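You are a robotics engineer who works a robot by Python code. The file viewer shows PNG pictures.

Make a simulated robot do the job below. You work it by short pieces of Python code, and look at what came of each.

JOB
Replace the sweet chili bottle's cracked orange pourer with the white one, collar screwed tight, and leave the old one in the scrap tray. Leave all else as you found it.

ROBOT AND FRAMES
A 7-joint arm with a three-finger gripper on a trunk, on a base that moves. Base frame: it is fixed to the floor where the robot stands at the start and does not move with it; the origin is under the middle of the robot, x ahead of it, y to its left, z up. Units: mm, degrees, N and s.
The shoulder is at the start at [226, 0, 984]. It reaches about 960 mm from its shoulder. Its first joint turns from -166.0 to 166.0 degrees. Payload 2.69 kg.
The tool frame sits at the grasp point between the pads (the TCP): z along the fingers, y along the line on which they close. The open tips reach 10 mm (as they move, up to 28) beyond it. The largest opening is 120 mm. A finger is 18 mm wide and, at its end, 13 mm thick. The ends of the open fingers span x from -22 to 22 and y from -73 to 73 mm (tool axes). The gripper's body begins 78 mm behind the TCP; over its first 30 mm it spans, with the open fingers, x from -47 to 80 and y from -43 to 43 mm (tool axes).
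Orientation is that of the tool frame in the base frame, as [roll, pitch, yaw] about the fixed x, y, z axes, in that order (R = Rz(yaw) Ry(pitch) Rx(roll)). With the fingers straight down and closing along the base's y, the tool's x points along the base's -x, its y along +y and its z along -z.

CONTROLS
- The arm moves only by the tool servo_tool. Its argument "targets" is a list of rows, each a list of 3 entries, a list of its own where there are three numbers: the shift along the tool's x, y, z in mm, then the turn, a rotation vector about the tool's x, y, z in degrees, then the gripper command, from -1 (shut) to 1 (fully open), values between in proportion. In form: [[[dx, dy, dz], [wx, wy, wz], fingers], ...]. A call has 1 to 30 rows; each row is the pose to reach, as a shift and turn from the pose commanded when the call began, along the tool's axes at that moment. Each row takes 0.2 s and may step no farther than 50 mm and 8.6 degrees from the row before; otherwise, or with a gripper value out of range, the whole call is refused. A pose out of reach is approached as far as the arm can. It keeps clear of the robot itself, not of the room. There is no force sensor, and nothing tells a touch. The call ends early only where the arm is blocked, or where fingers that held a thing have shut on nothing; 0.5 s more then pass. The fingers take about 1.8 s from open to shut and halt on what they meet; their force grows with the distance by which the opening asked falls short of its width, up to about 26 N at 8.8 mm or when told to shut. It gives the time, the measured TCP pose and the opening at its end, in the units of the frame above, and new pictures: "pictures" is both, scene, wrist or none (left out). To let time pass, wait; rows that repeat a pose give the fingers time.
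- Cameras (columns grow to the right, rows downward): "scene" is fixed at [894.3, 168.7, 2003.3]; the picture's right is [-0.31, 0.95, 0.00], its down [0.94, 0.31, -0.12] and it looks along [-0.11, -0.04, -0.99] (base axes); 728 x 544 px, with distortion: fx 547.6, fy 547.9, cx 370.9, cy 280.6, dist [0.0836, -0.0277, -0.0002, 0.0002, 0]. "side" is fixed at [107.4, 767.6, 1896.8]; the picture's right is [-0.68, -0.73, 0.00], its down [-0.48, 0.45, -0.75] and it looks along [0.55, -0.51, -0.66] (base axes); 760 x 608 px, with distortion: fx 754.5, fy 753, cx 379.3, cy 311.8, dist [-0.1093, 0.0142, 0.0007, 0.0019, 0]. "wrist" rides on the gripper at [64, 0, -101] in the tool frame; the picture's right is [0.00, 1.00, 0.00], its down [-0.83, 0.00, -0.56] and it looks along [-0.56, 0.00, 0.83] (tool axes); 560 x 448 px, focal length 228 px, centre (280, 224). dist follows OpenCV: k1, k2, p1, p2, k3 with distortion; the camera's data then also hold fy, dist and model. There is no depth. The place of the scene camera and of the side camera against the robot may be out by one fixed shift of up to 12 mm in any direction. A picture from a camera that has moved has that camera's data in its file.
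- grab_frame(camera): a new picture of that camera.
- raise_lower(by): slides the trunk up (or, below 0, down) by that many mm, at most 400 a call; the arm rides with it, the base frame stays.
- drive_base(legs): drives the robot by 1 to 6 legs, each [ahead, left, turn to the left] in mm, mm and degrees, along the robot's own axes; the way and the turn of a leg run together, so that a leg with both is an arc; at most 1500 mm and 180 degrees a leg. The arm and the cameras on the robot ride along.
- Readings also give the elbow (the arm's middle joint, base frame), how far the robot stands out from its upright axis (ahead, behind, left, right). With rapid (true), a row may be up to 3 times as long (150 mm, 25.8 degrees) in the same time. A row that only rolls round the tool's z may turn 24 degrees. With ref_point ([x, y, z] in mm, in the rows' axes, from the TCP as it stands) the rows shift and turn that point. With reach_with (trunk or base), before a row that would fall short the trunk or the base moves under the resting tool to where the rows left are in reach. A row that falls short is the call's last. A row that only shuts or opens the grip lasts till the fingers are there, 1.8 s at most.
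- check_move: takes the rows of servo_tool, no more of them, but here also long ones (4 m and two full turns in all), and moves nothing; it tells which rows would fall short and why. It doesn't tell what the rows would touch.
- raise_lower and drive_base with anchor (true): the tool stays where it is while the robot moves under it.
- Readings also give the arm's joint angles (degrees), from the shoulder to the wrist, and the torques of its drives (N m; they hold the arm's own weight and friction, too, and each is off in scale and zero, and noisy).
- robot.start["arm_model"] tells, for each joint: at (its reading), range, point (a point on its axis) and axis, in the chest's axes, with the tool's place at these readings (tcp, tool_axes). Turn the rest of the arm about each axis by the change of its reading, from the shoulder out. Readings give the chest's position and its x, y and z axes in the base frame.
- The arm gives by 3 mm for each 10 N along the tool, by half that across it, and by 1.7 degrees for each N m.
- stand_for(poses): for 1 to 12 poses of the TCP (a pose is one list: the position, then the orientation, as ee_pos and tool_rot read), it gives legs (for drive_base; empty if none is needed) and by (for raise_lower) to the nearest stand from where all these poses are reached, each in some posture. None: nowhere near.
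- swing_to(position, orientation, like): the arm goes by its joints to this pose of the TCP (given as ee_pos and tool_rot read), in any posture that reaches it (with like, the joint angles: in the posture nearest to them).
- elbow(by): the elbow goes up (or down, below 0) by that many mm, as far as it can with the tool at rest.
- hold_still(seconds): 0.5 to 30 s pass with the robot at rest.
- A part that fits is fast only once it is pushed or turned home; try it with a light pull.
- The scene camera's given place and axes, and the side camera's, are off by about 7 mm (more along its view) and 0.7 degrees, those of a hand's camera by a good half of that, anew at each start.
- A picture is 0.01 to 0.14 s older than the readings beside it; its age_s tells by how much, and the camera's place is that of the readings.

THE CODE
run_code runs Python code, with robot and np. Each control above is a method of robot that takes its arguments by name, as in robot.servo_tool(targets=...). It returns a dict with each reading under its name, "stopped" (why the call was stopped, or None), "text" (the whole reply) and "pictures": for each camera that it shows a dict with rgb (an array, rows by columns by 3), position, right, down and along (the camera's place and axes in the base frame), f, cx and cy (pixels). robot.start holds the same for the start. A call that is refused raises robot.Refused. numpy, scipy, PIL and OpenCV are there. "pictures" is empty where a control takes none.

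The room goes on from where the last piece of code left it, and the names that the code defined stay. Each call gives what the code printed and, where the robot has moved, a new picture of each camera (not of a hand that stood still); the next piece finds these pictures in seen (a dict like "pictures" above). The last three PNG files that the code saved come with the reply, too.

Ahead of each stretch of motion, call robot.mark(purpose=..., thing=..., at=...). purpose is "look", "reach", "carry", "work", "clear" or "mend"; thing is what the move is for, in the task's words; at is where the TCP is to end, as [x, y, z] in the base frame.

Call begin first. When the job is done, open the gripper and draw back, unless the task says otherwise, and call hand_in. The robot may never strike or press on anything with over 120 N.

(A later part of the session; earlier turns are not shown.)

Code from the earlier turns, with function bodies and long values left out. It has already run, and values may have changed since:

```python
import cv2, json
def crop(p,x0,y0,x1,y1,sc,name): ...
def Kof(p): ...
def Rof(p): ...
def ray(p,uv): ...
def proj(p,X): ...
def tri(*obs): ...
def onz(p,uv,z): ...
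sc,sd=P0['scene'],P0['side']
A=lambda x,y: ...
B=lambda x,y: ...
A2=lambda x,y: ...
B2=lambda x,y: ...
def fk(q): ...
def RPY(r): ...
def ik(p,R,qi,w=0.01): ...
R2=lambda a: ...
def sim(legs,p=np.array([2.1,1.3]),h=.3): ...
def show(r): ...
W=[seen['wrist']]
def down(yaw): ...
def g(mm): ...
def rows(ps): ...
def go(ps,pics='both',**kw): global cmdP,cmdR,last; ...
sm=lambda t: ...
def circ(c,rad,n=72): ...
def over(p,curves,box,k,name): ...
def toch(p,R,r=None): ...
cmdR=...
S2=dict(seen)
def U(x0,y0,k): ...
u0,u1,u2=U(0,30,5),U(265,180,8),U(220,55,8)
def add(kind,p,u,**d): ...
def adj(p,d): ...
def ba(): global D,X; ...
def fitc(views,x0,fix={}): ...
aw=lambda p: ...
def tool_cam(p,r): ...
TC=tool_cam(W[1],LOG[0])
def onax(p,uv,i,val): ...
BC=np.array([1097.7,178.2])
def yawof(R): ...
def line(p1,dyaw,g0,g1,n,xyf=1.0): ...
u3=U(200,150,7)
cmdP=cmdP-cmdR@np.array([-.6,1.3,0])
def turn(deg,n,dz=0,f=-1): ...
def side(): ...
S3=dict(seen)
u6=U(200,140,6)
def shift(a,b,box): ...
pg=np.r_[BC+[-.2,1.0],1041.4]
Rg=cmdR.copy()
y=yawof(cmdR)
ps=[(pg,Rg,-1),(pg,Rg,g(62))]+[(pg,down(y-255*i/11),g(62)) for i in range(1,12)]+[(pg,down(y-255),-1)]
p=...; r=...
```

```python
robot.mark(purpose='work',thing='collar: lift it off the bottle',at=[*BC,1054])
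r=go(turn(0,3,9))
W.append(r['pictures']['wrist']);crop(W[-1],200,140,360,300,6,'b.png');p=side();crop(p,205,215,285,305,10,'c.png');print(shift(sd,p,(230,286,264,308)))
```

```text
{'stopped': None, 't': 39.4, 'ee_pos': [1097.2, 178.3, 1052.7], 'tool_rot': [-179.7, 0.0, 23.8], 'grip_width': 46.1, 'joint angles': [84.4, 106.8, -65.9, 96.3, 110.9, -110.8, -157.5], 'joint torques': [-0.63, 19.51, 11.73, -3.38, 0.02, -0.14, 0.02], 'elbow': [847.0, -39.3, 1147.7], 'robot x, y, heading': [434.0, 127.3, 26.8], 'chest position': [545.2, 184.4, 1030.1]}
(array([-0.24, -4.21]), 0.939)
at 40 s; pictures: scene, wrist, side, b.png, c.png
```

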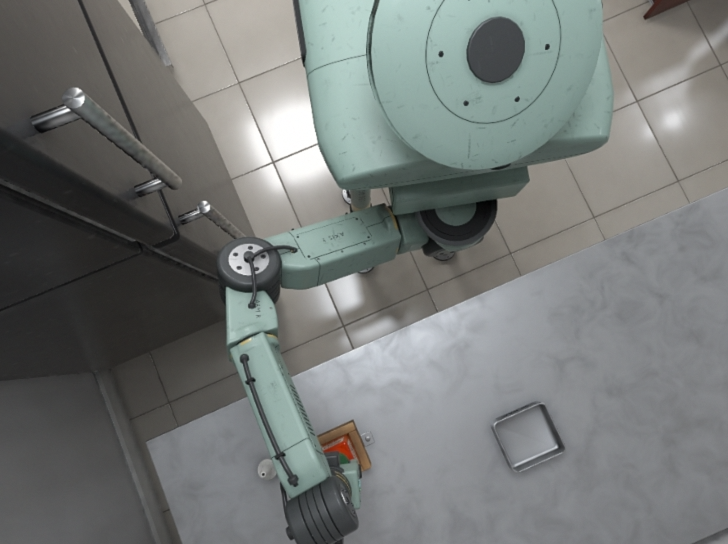

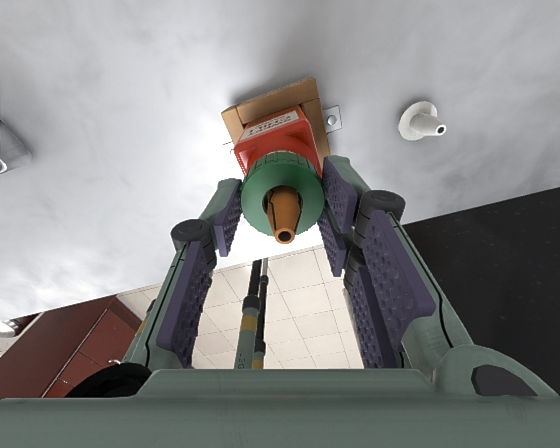

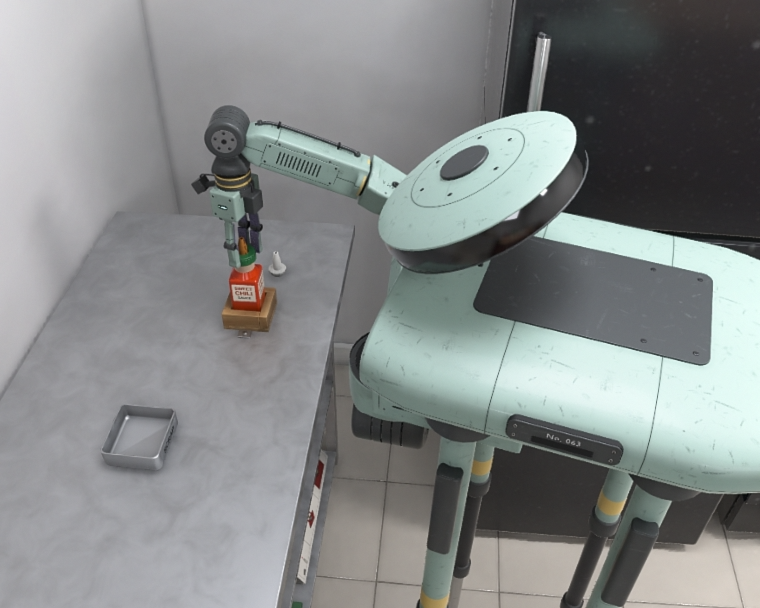

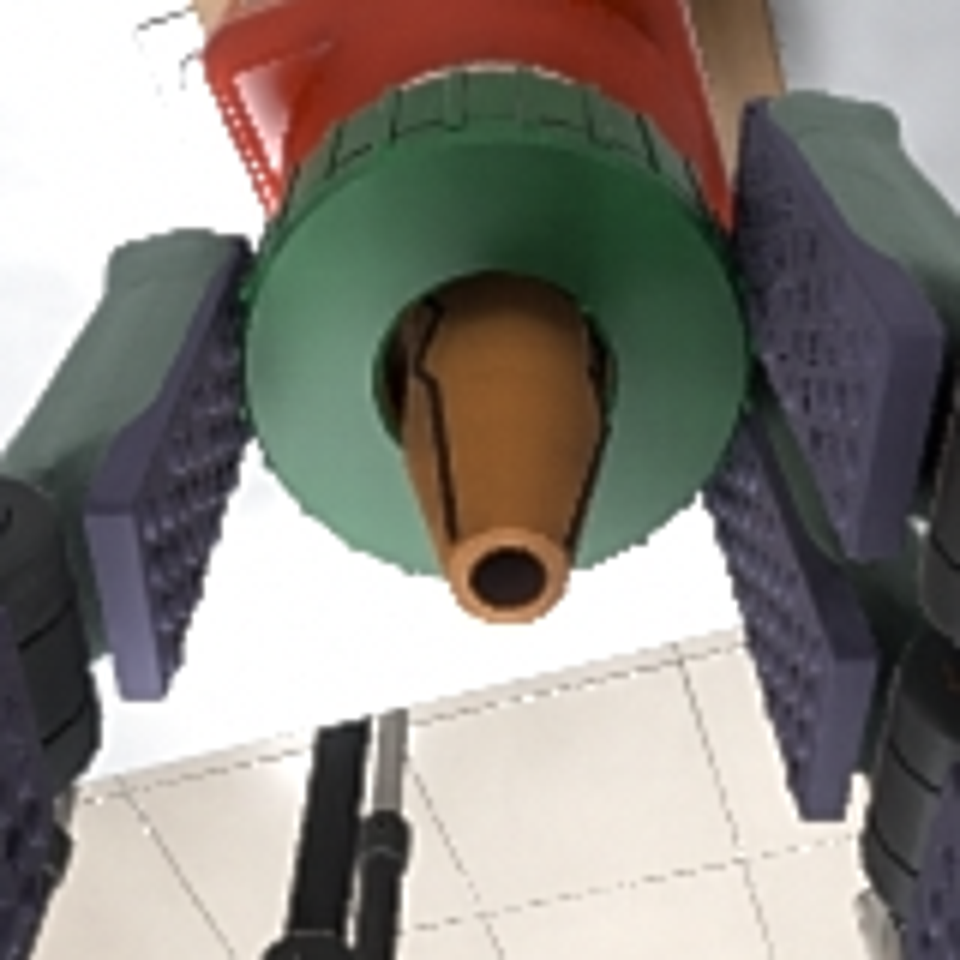

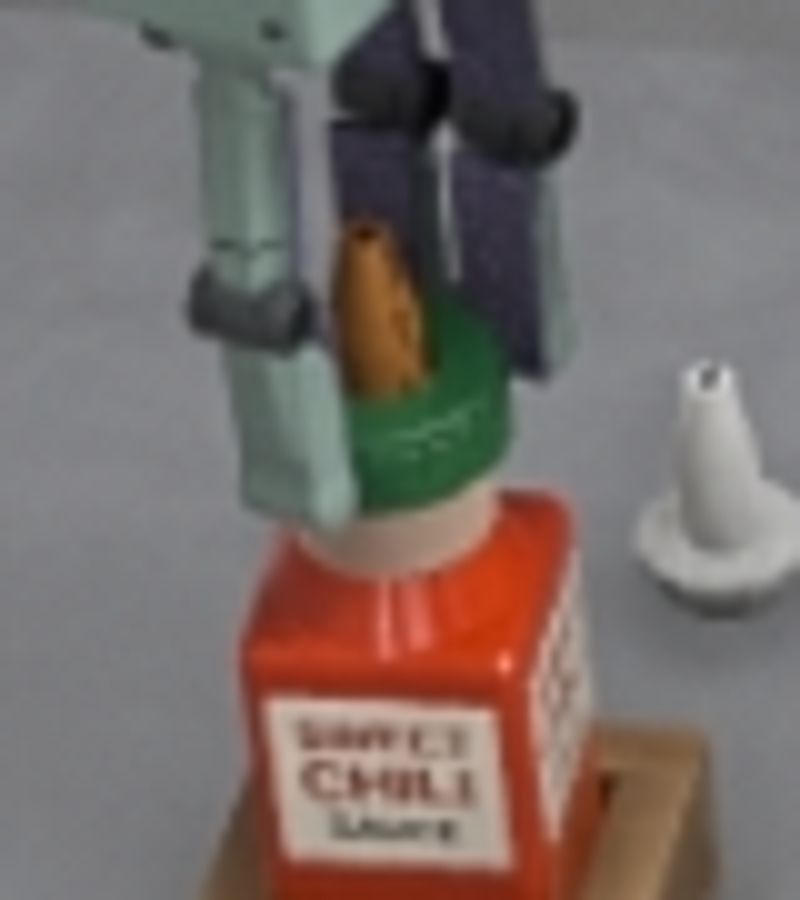

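```python
robot.mark(purpose='work',thing='collar: take a new grip and unscrew it fully',at=[*BC,1048])
pg=np.r_[BC+[-.2,1.0],1042.3];Rg=cmdR.copy();y=yawof(cmdR)
ps=[(pg+[0,0,4],Rg,-1),(pg,Rg,-1),(pg,Rg,g(62))]+[(pg,down(y-322*i/14),g(62)) for i in range(1,15)]+[(pg,down(y-322),-1)]
r=go(ps,'wrist');W.append(r['pictures']['wrist']);crop(W[-1],200,140,360,300,6,'a.png')
if r['stopped'] is None:
    r=go(turn(327,17,5.8));W.append(r['pictures']['wrist']);crop(W[-1],200,140,360,300,6,'b.png');p=side();crop(p,205,215,285,305,10,'c.png');print(shift(sd,p,(230,286,264,308)))
```

```text
{'stopped': None, 't': 44.8, 'ee_pos': [1097.1, 177.4, 1041.3], 'tool_rot': [179.9, -0.1, 61.9], 'grip_width': 45.6, 'joint angles': [87.4, 112.4, -71.7, 97.5, 115.3, -103.6, 161.9], 'joint torques': [-0.28, 16.18, 9.36, -3.63, -0.07, -0.03, 0.03], 'elbow': [827.6, -41.1, 1179.6], 'robot x, y, heading': [434.0, 127.3, 26.8], 'chest position': [545.0, 184.4, 1029.8]}
{'stopped': None, 't': 48.7, 'ee_pos': [1097.3, 179.3, 1049.2], 'tool_rot': [-179.9, -0.2, 29.0], 'grip_width': 45.6, 'joint angles': [84.3, 106.3, -66.0, 96.6, 110.4, -110.7, -162.5], 'joint torques': [-0.49, 17.44, 9.06, -2.08, -0.08, -0.03, 0.07], 'elbow': [844.1, -40.5, 1145.3], 'robot x, y, heading': [434.0, 127.3, 26.8], 'chest position': [544.9, 184.4, 1029.7]}
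(array([0.45, 0.01]), 0.901)
at 49 s; pictures: scene, wrist, side, a.png, b.png, c.png
```

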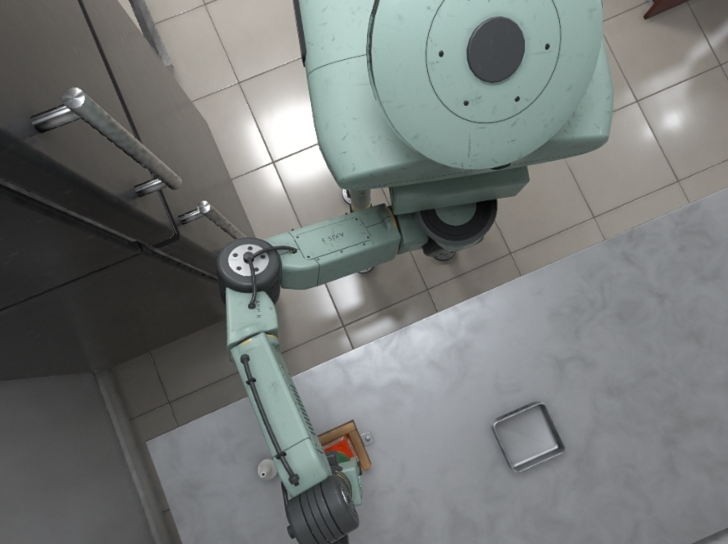

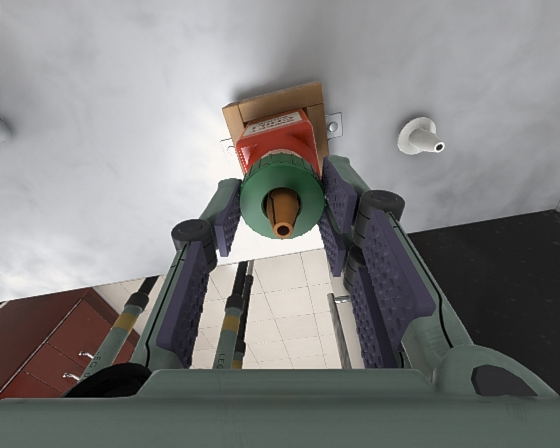

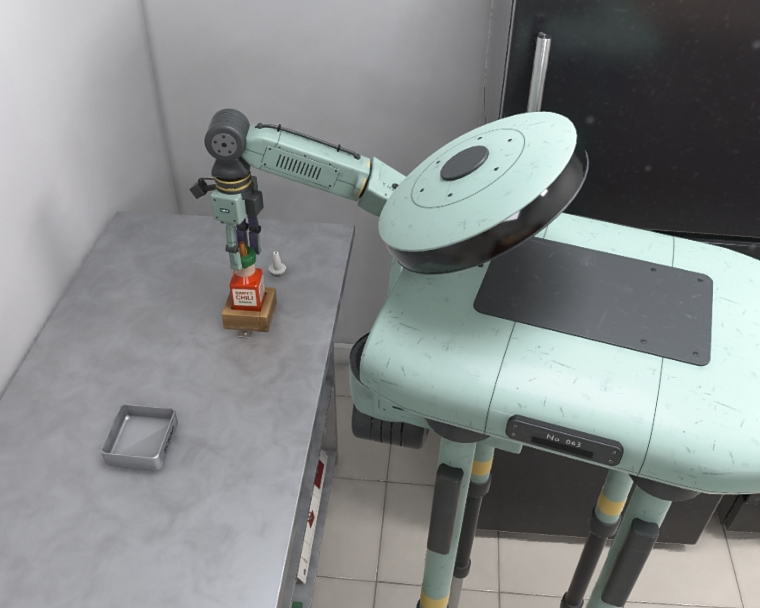

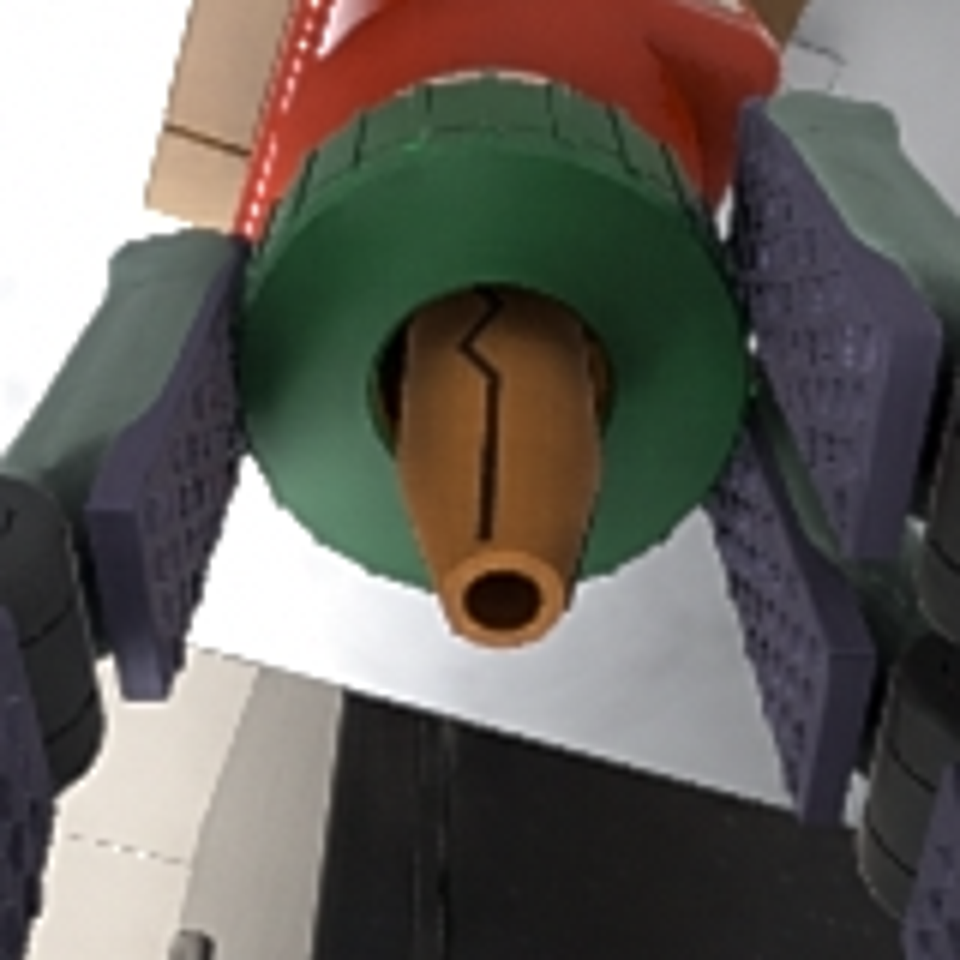

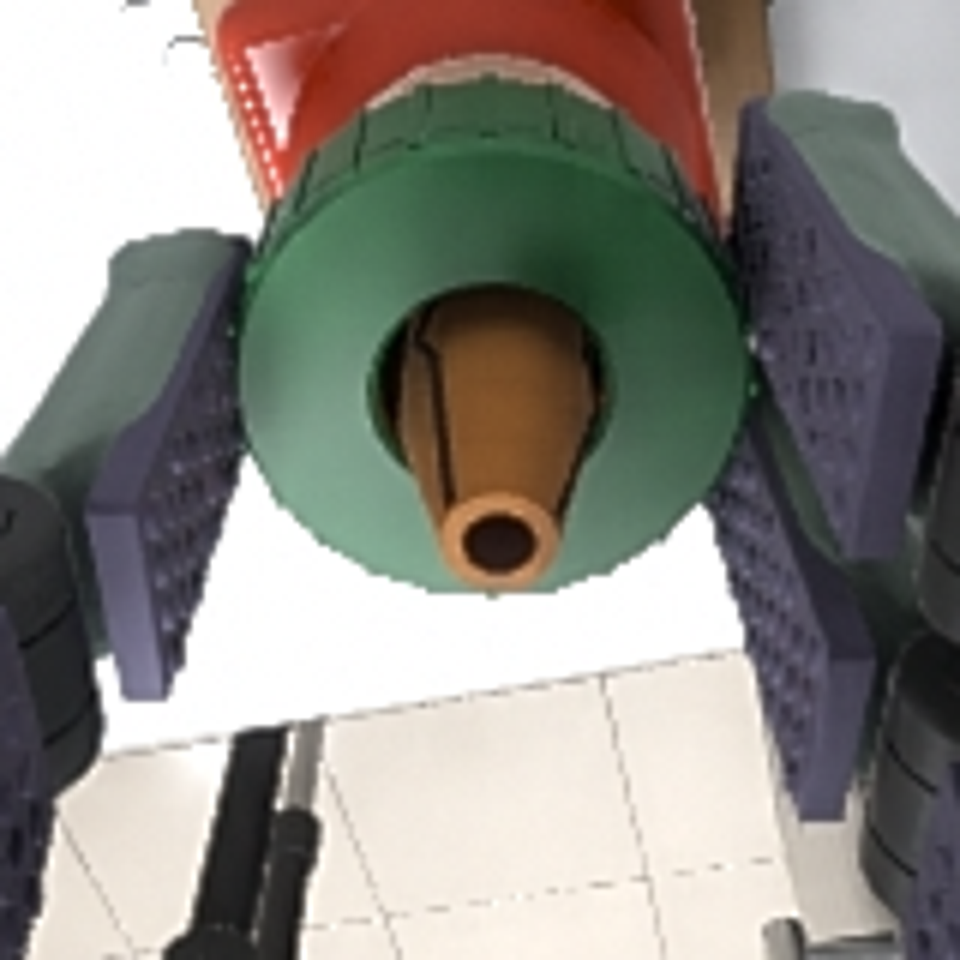

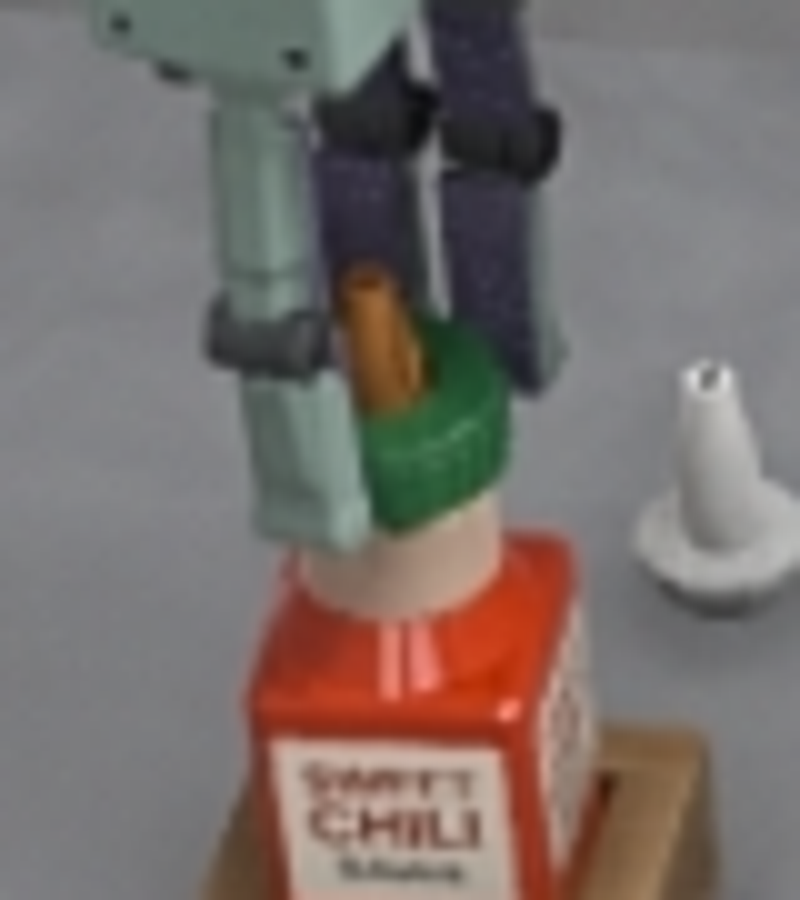

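```python
add('w',W[0],u0,b1=(937,125),b2=(1017,605));add('w',W[1],u1,b1=(96,355),b2=(390,70));add('sd',sd,B,b1=(570,915),b2=(175,890))
add('w',W[5],u6,wt=(190,748));add('w',W[11],u6,wt=(324,762))
def darkspot(p,uv,rad=4):
    x,y=int(uv[0]),int(uv[1]);a=p['rgb'][y-rad:y+rad+1,x-rad:x+rad+1].astype(float).mean(2)
    w=np.clip((a.min()+a.max())/2-a,0,None);yy,xx=np.mgrid[y-rad:y+rad+1,x-rad:x+rad+1]
    return (w*xx).sum()/w.sum()+.5,(w*yy).sum()/w.sum()+.5
idn=lambda x,y:(x,y)
for i,uv in((6,(445,149)),(12,(447,132)),(15,(438,147))):
    q=darkspot(W[i],uv);print(i,q,proj(aw(W[i]),X['wt']));add('w',W[i],idn,wt=q)
add('w',W[3],u3,ot=(602,697),c1=(175,197))
Dw_old=D['w'].copy();ba()
robot.mark(purpose='carry',thing='collar: lift it off and set it on the table',at=[1010,290,906])
r=go(line([*cmdP[:2],1104],0,-1,-1,5));W.append(r['pictures']['wrist']);crop(W[-1],200,90,360,250,6,'b.png');p=side();crop(p,205,205,285,305,10,'c.png')
```

```text
6 (np.float64(445.6377833567157), np.float64(149.19423318319429)) [[444.55 149.74]]
12 (np.float64(447.30871435509613), np.float64(133.08128078817734)) [[447.38 133.34]]
15 (np.float64(439.37508059316565), np.float64(147.42956157317857)) [[436.52 149.15]]
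{'w': array([-1.98,  3.58,  0.57, -0.05,  0.12,  0.23]), 'sc': array([ 1.65, -2.44,  4.71,  0.07,  0.08, -0.17]), 'sd': array([ 3.13,  1.54,  1.64, -0.01,  0.24, -0.36])} [0.98 1.78 2.38 0.13 0.17 0.18] rms 0.375037633034472
b1 [1034.65  182.45  888.26] [0.65 0.78 3.63]
b2 [1101.78  240.11  886.01] [0.92 0.64 3.6 ]
bolt [1059.63  220.43  890.62] [0.49 0.44 3.32]
bolt2 [1135.42  135.15  889.3 ] [0.92 1.4  6.34]
c1 [1035.1   181.45  925.11] [0.38 0.43 3.17]
c2 [1100.92  240.8   925.68] [0.49 0.39 3.22]
c3 [1094.03  114.82  923.94] [0.63 0.81 3.28]
c4 [1160.75  175.15  925.48] [1.36 1.2  7.79]
i1 [1056.44  181.12  925.43] [0.9  1.03 3.98]
i2 [1100.53  219.13  925.73] [0.52 0.43 3.26]
ot [1097.75  178.02 1066.38] [0.77 0.69 2.96]
t0 [954.39 439.91 922.53] [2.16 1.54 4.29]
t1 [886.43 515.05 923.68] [2.4  1.8  4.65]
t2 [957.86 577.02 919.69] [2.62 1.89 4.91]
t3 [1023.2   500.24  923.45] [2.28 1.58 4.49]
wt [1171.47   54.4   940.43] [0.72 1.06 3.28]
{'stopped': None, 't': 50.1, 'ee_pos': [1097.9, 178.3, 1104.3], 'tool_rot': [-179.9, -0.1, 28.7], 'grip_width': 45.6, 'joint angles': [82.3, 110.7, -62.8, 89.8, 113.1, -115.3, -164.0], 'joint torques': [0.01, 17.12, 8.96, -2.27, -0.06, 0.06, 0.05], 'elbow': [849.8, -22.1, 1170.3], 'robot x, y, heading': [434.0, 127.3, 26.8], 'chest position': [545.0, 184.4, 1029.8]}
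at 50 s; pictures: scene, wrist, side, b.png, c.png
```

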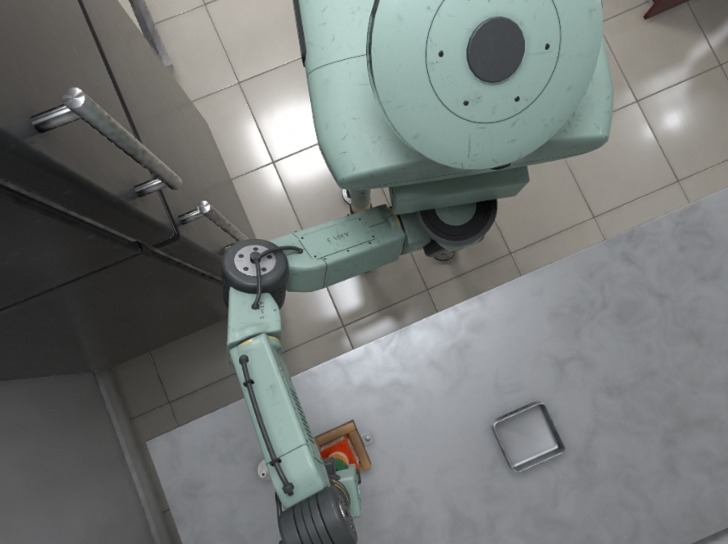

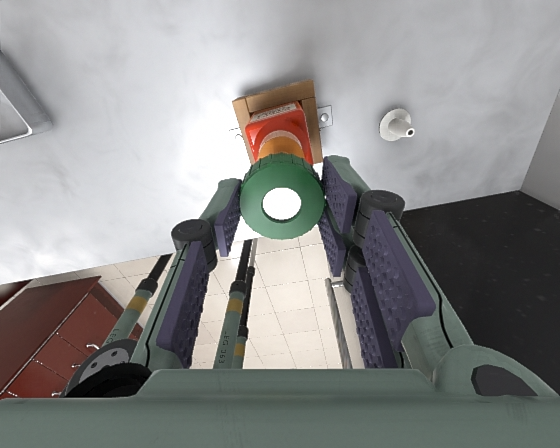

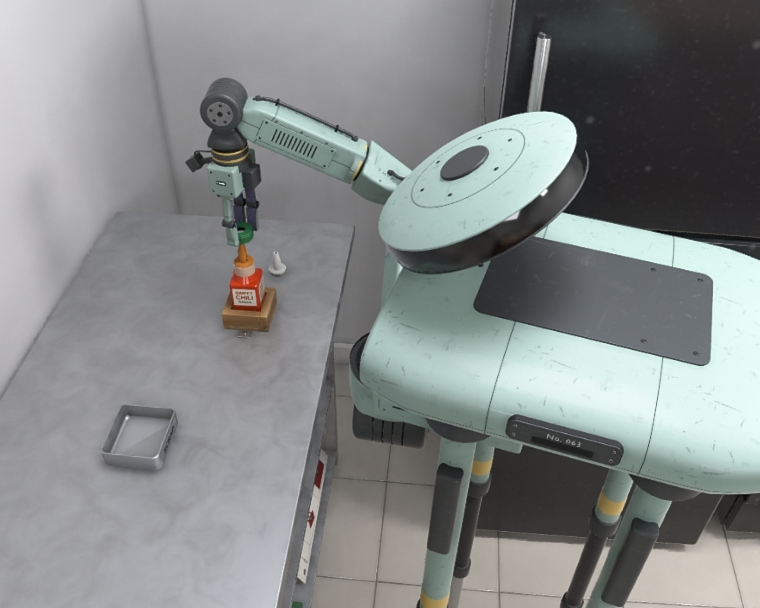

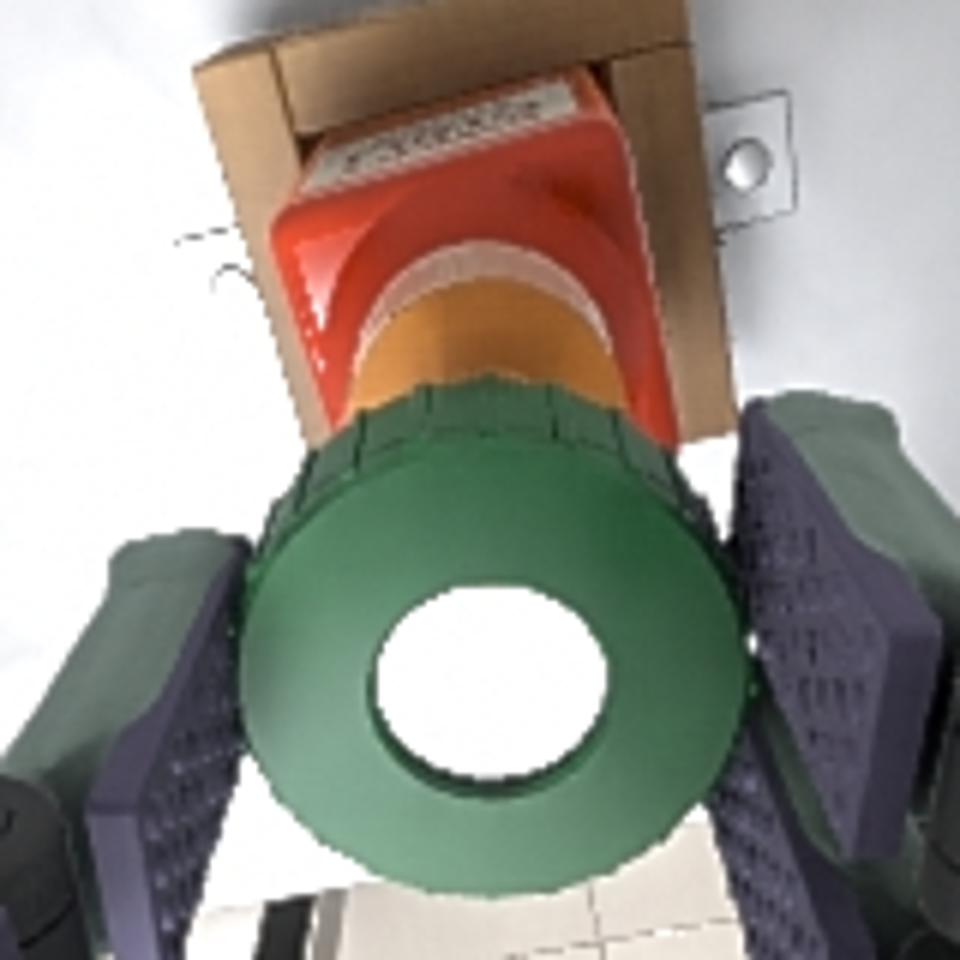

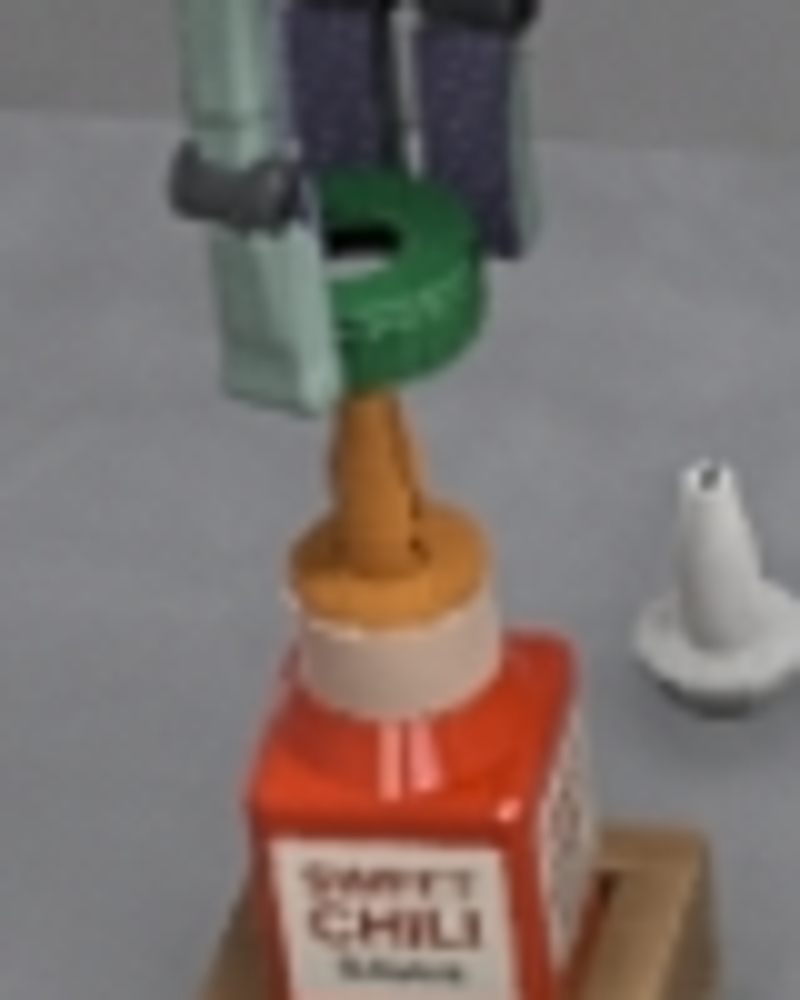

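```python
def arc(p1,dyaw,g0,g1,n,xy=(0,1),z=(0,1),gr=(0,1),bump=0):
    p0=cmdP.copy();p1=np.array(p1,float);y=yawof(cmdR);out=[]
    for i in range(1,n+1):
        t=i/n;p=p0+(p1-p0)*sm((t-xy[0])/(xy[1]-xy[0]));p[2]=p0[2]+(p1[2]-p0[2])*sm((t-z[0])/(z[1]-z[0]))+bump*np.sin(np.pi*t)**2
        out.append((p,down(y+dyaw*t),g0+(g1-g0)*float(np.clip((t-gr[0])/(gr[1]-gr[0]),0,1))))
    return out
CS=np.array([1035,315.])
ps=arc([*CS,914],0,-1,-1,12,xy=(0,.65),z=(.15,1))+[(np.r_[CS,909.5],cmdR,-1)]
t=robot.check_move(targets=rows(ps))['text'];print(t)
if t.startswith('every'):
    robot.mark(purpose='carry',thing='collar: set it on the table',at=[*CS,909])
    r=go(ps);W.append(r['pictures']['wrist']);crop(W[-1],200,120,360,280,6,'b.png');p=side();u=proj(adj(p,D['sd']),[*CS,895])[0].astype(int);crop(p,u[0]-40,u[1]-55,u[0]+40,u[1]+30,10,'c.png')
```

```text
every row is in reach
{'stopped': None, 't': 53.0, 'ee_pos': [1036.8, 313.9, 909.9], 'tool_rot': [-179.9, 0.0, 28.7], 'grip_width': 45.6, 'joint angles': [76.3, 101.3, -78.4, 118.7, 105.6, -94.4, -137.7], 'joint torques': [-0.49, 14.83, 8.91, -2.1, -0.17, 0.07, 0.06], 'elbow': [889.5, -12.3, 1107.5], 'robot x, y, heading': [434.0, 127.3, 26.8], 'chest position': [545.0, 184.4, 1029.7]}
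at 53 s; pictures: scene, wrist, side, b.png, c.png
```

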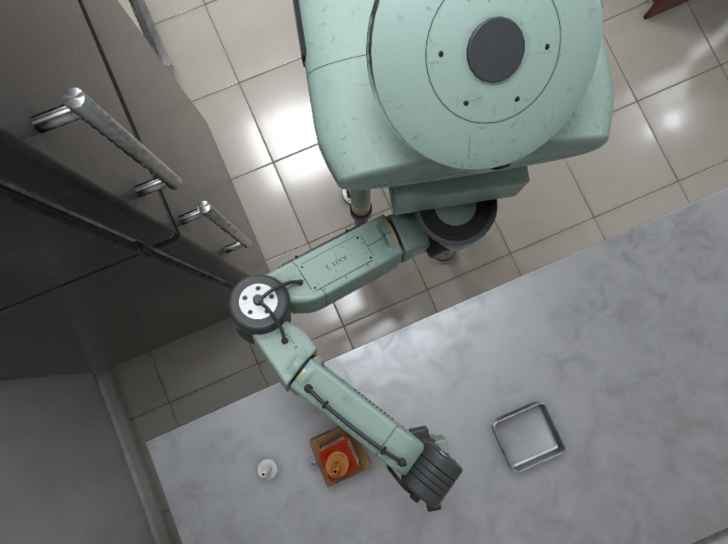

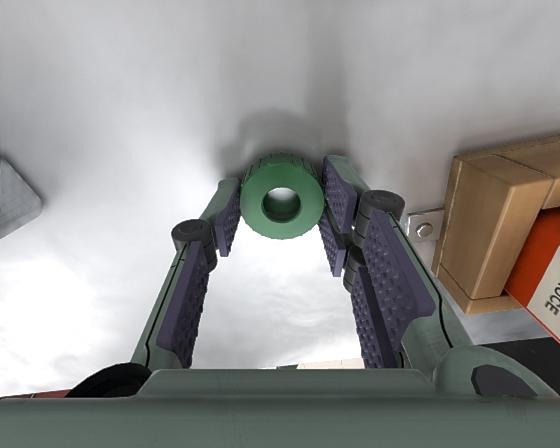

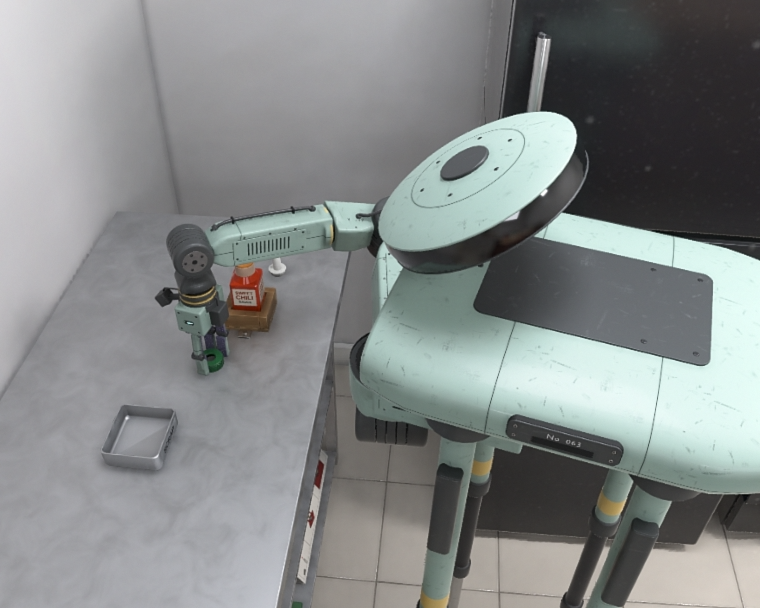

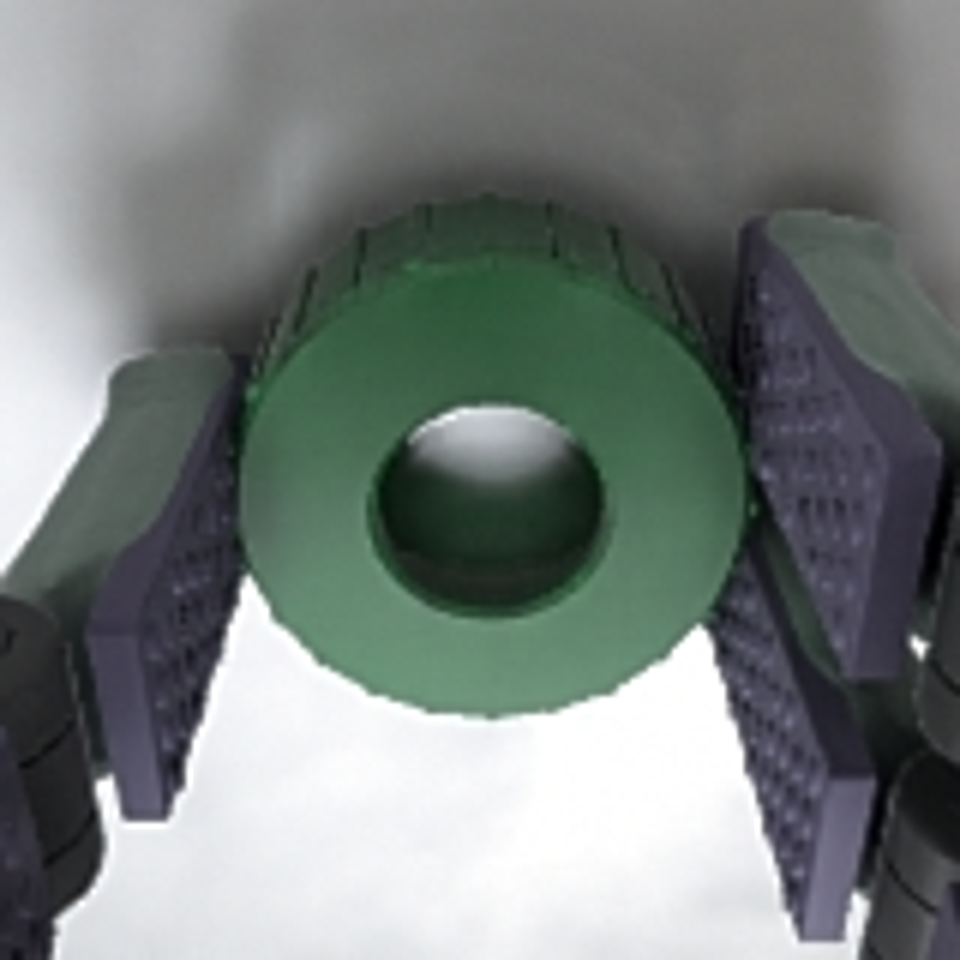

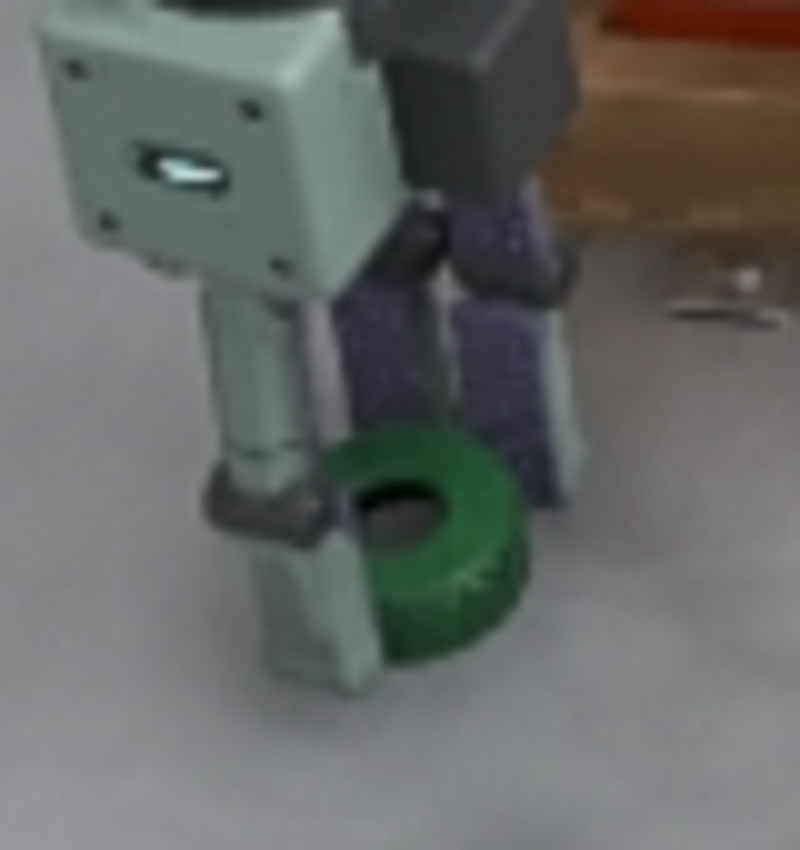

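```python
over(aw(W[-1]),[[X[k] for k in('b1','b2','c1','c2','bolt','i1','i2')]],(390,140,560,330),6,'a.png')
print(proj(aw(W[-1]),[X['b2'],X['b2']-[0,0,3],X['c2'],X['c2']-[0,0,3]]))
```

```text
[[453.01 156.02]
 [449.7  154.39]
 [510.05 186.47]
 [504.18 183.52]]
at 53 s; pictures: a.png
```

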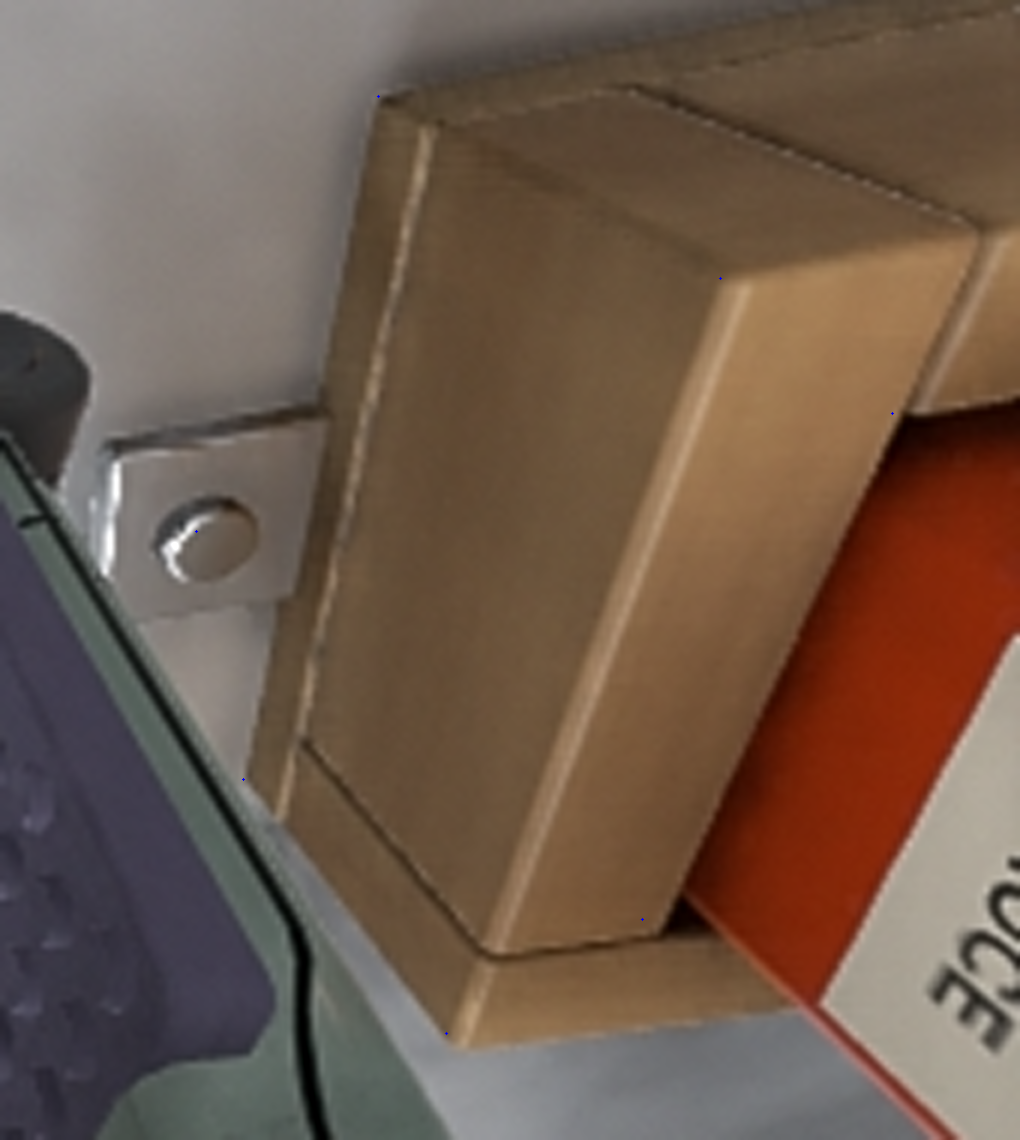

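```python
robot.mark(purpose='clear',thing='collar',at=[*CS,940])
Rg=cmdR.copy()
r=go([(np.r_[CS,908.8],Rg,-1),(np.r_[CS,908.8],Rg,g(60))],'wrist');Wcs=r['pictures']['wrist'];crop(Wcs,200,120,360,280,6,'a.png')
robot.mark(purpose='reach',thing='cracked orange pourer',at=[*BC,1050])
BC2=BC+[-.2,1.0]
from scipy.interpolate import PchipInterpolator
def way(keys,n):
    # keys: (row, x,y,z, dyaw, grip)
    y=yawof(cmdR);K=np.array(keys,float);f=PchipInterpolator(K[:,0],K[:,1:],axis=0)
    return [(f(i)[:3],down(y+f(i)[3]),float(np.clip(f(i)[4],-1,1))) for i in range(1,n+1)]
mix=lambda a,b,t:np.array(a)+(np.array(b)-np.array(a))*t
ps=way([(0,*cmdP,0,g(60)),(2,*CS,950,0,g(60)),(5,*mix(CS,BC2,.25),1072,0,g(48)),(7,*mix(CS,BC2,.7),1104,0,g(40)),(9,*BC2,1098,0,g(36)),(12,*BC2,1050,0,g(34))],12)
t=robot.check_move(targets=rows(ps))['text'];print(t,[p[0].round(0) for p in ps])
r=go(ps);W.append(r['pictures']['wrist']);crop(W[-1],200,140,360,300,6,'b.png');p=side();crop(p,205,205,285,305,10,'c.png')
```

```text
{'stopped': None, 't': 53.9, 'ee_pos': [1036.4, 313.3, 909.2], 'tool_rot': [-179.9, 0.0, 28.7], 'grip_width': 59.5, 'joint angles': [76.4, 101.2, -78.5, 119.0, 105.5, -94.3, -137.5], 'joint torques': [0.01, 14.46, 9.79, -2.0, -0.03, 0.0, 0.0], 'elbow': [887.4, -14.9, 1107.8], 'robot x, y, heading': [434.0, 127.3, 26.8], 'chest position': [545.0, 184.4, 1029.7]}
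every row is in reach [array([1035.,  315.,  926.]), array([1035.,  315.,  950.]), array([1037.,  310.,  989.]), array([1043.,  297., 1036.]), array([1051.,  281., 1072.]), array([1064.,  252., 1094.]), array([1079.,  220., 1104.]), array([1091.,  193., 1102.]), array([1098.,  179., 1098.]), array([1098.,  179., 1089.]), array([1098.,  179., 1072.]), array([1098.,  179., 1050.])]
{'stopped': None, 't': 56.7, 'ee_pos': [1097.8, 176.3, 1050.0], 'tool_rot': [-179.8, -0.2, 28.7], 'grip_width': 34.9, 'joint angles': [84.7, 106.4, -65.9, 96.6, 110.5, -110.7, -162.6], 'joint torques': [-0.21, 17.3, 9.75, -2.6, -0.07, 0.01, 0.05], 'elbow': [841.6, -40.0, 1145.0], 'robot x, y, heading': [434.0, 127.3, 26.8], 'chest position': [545.0, 185.0, 1030.1]}
at 57 s; pictures: scene, wrist, side, a.png, b.png, c.png
```

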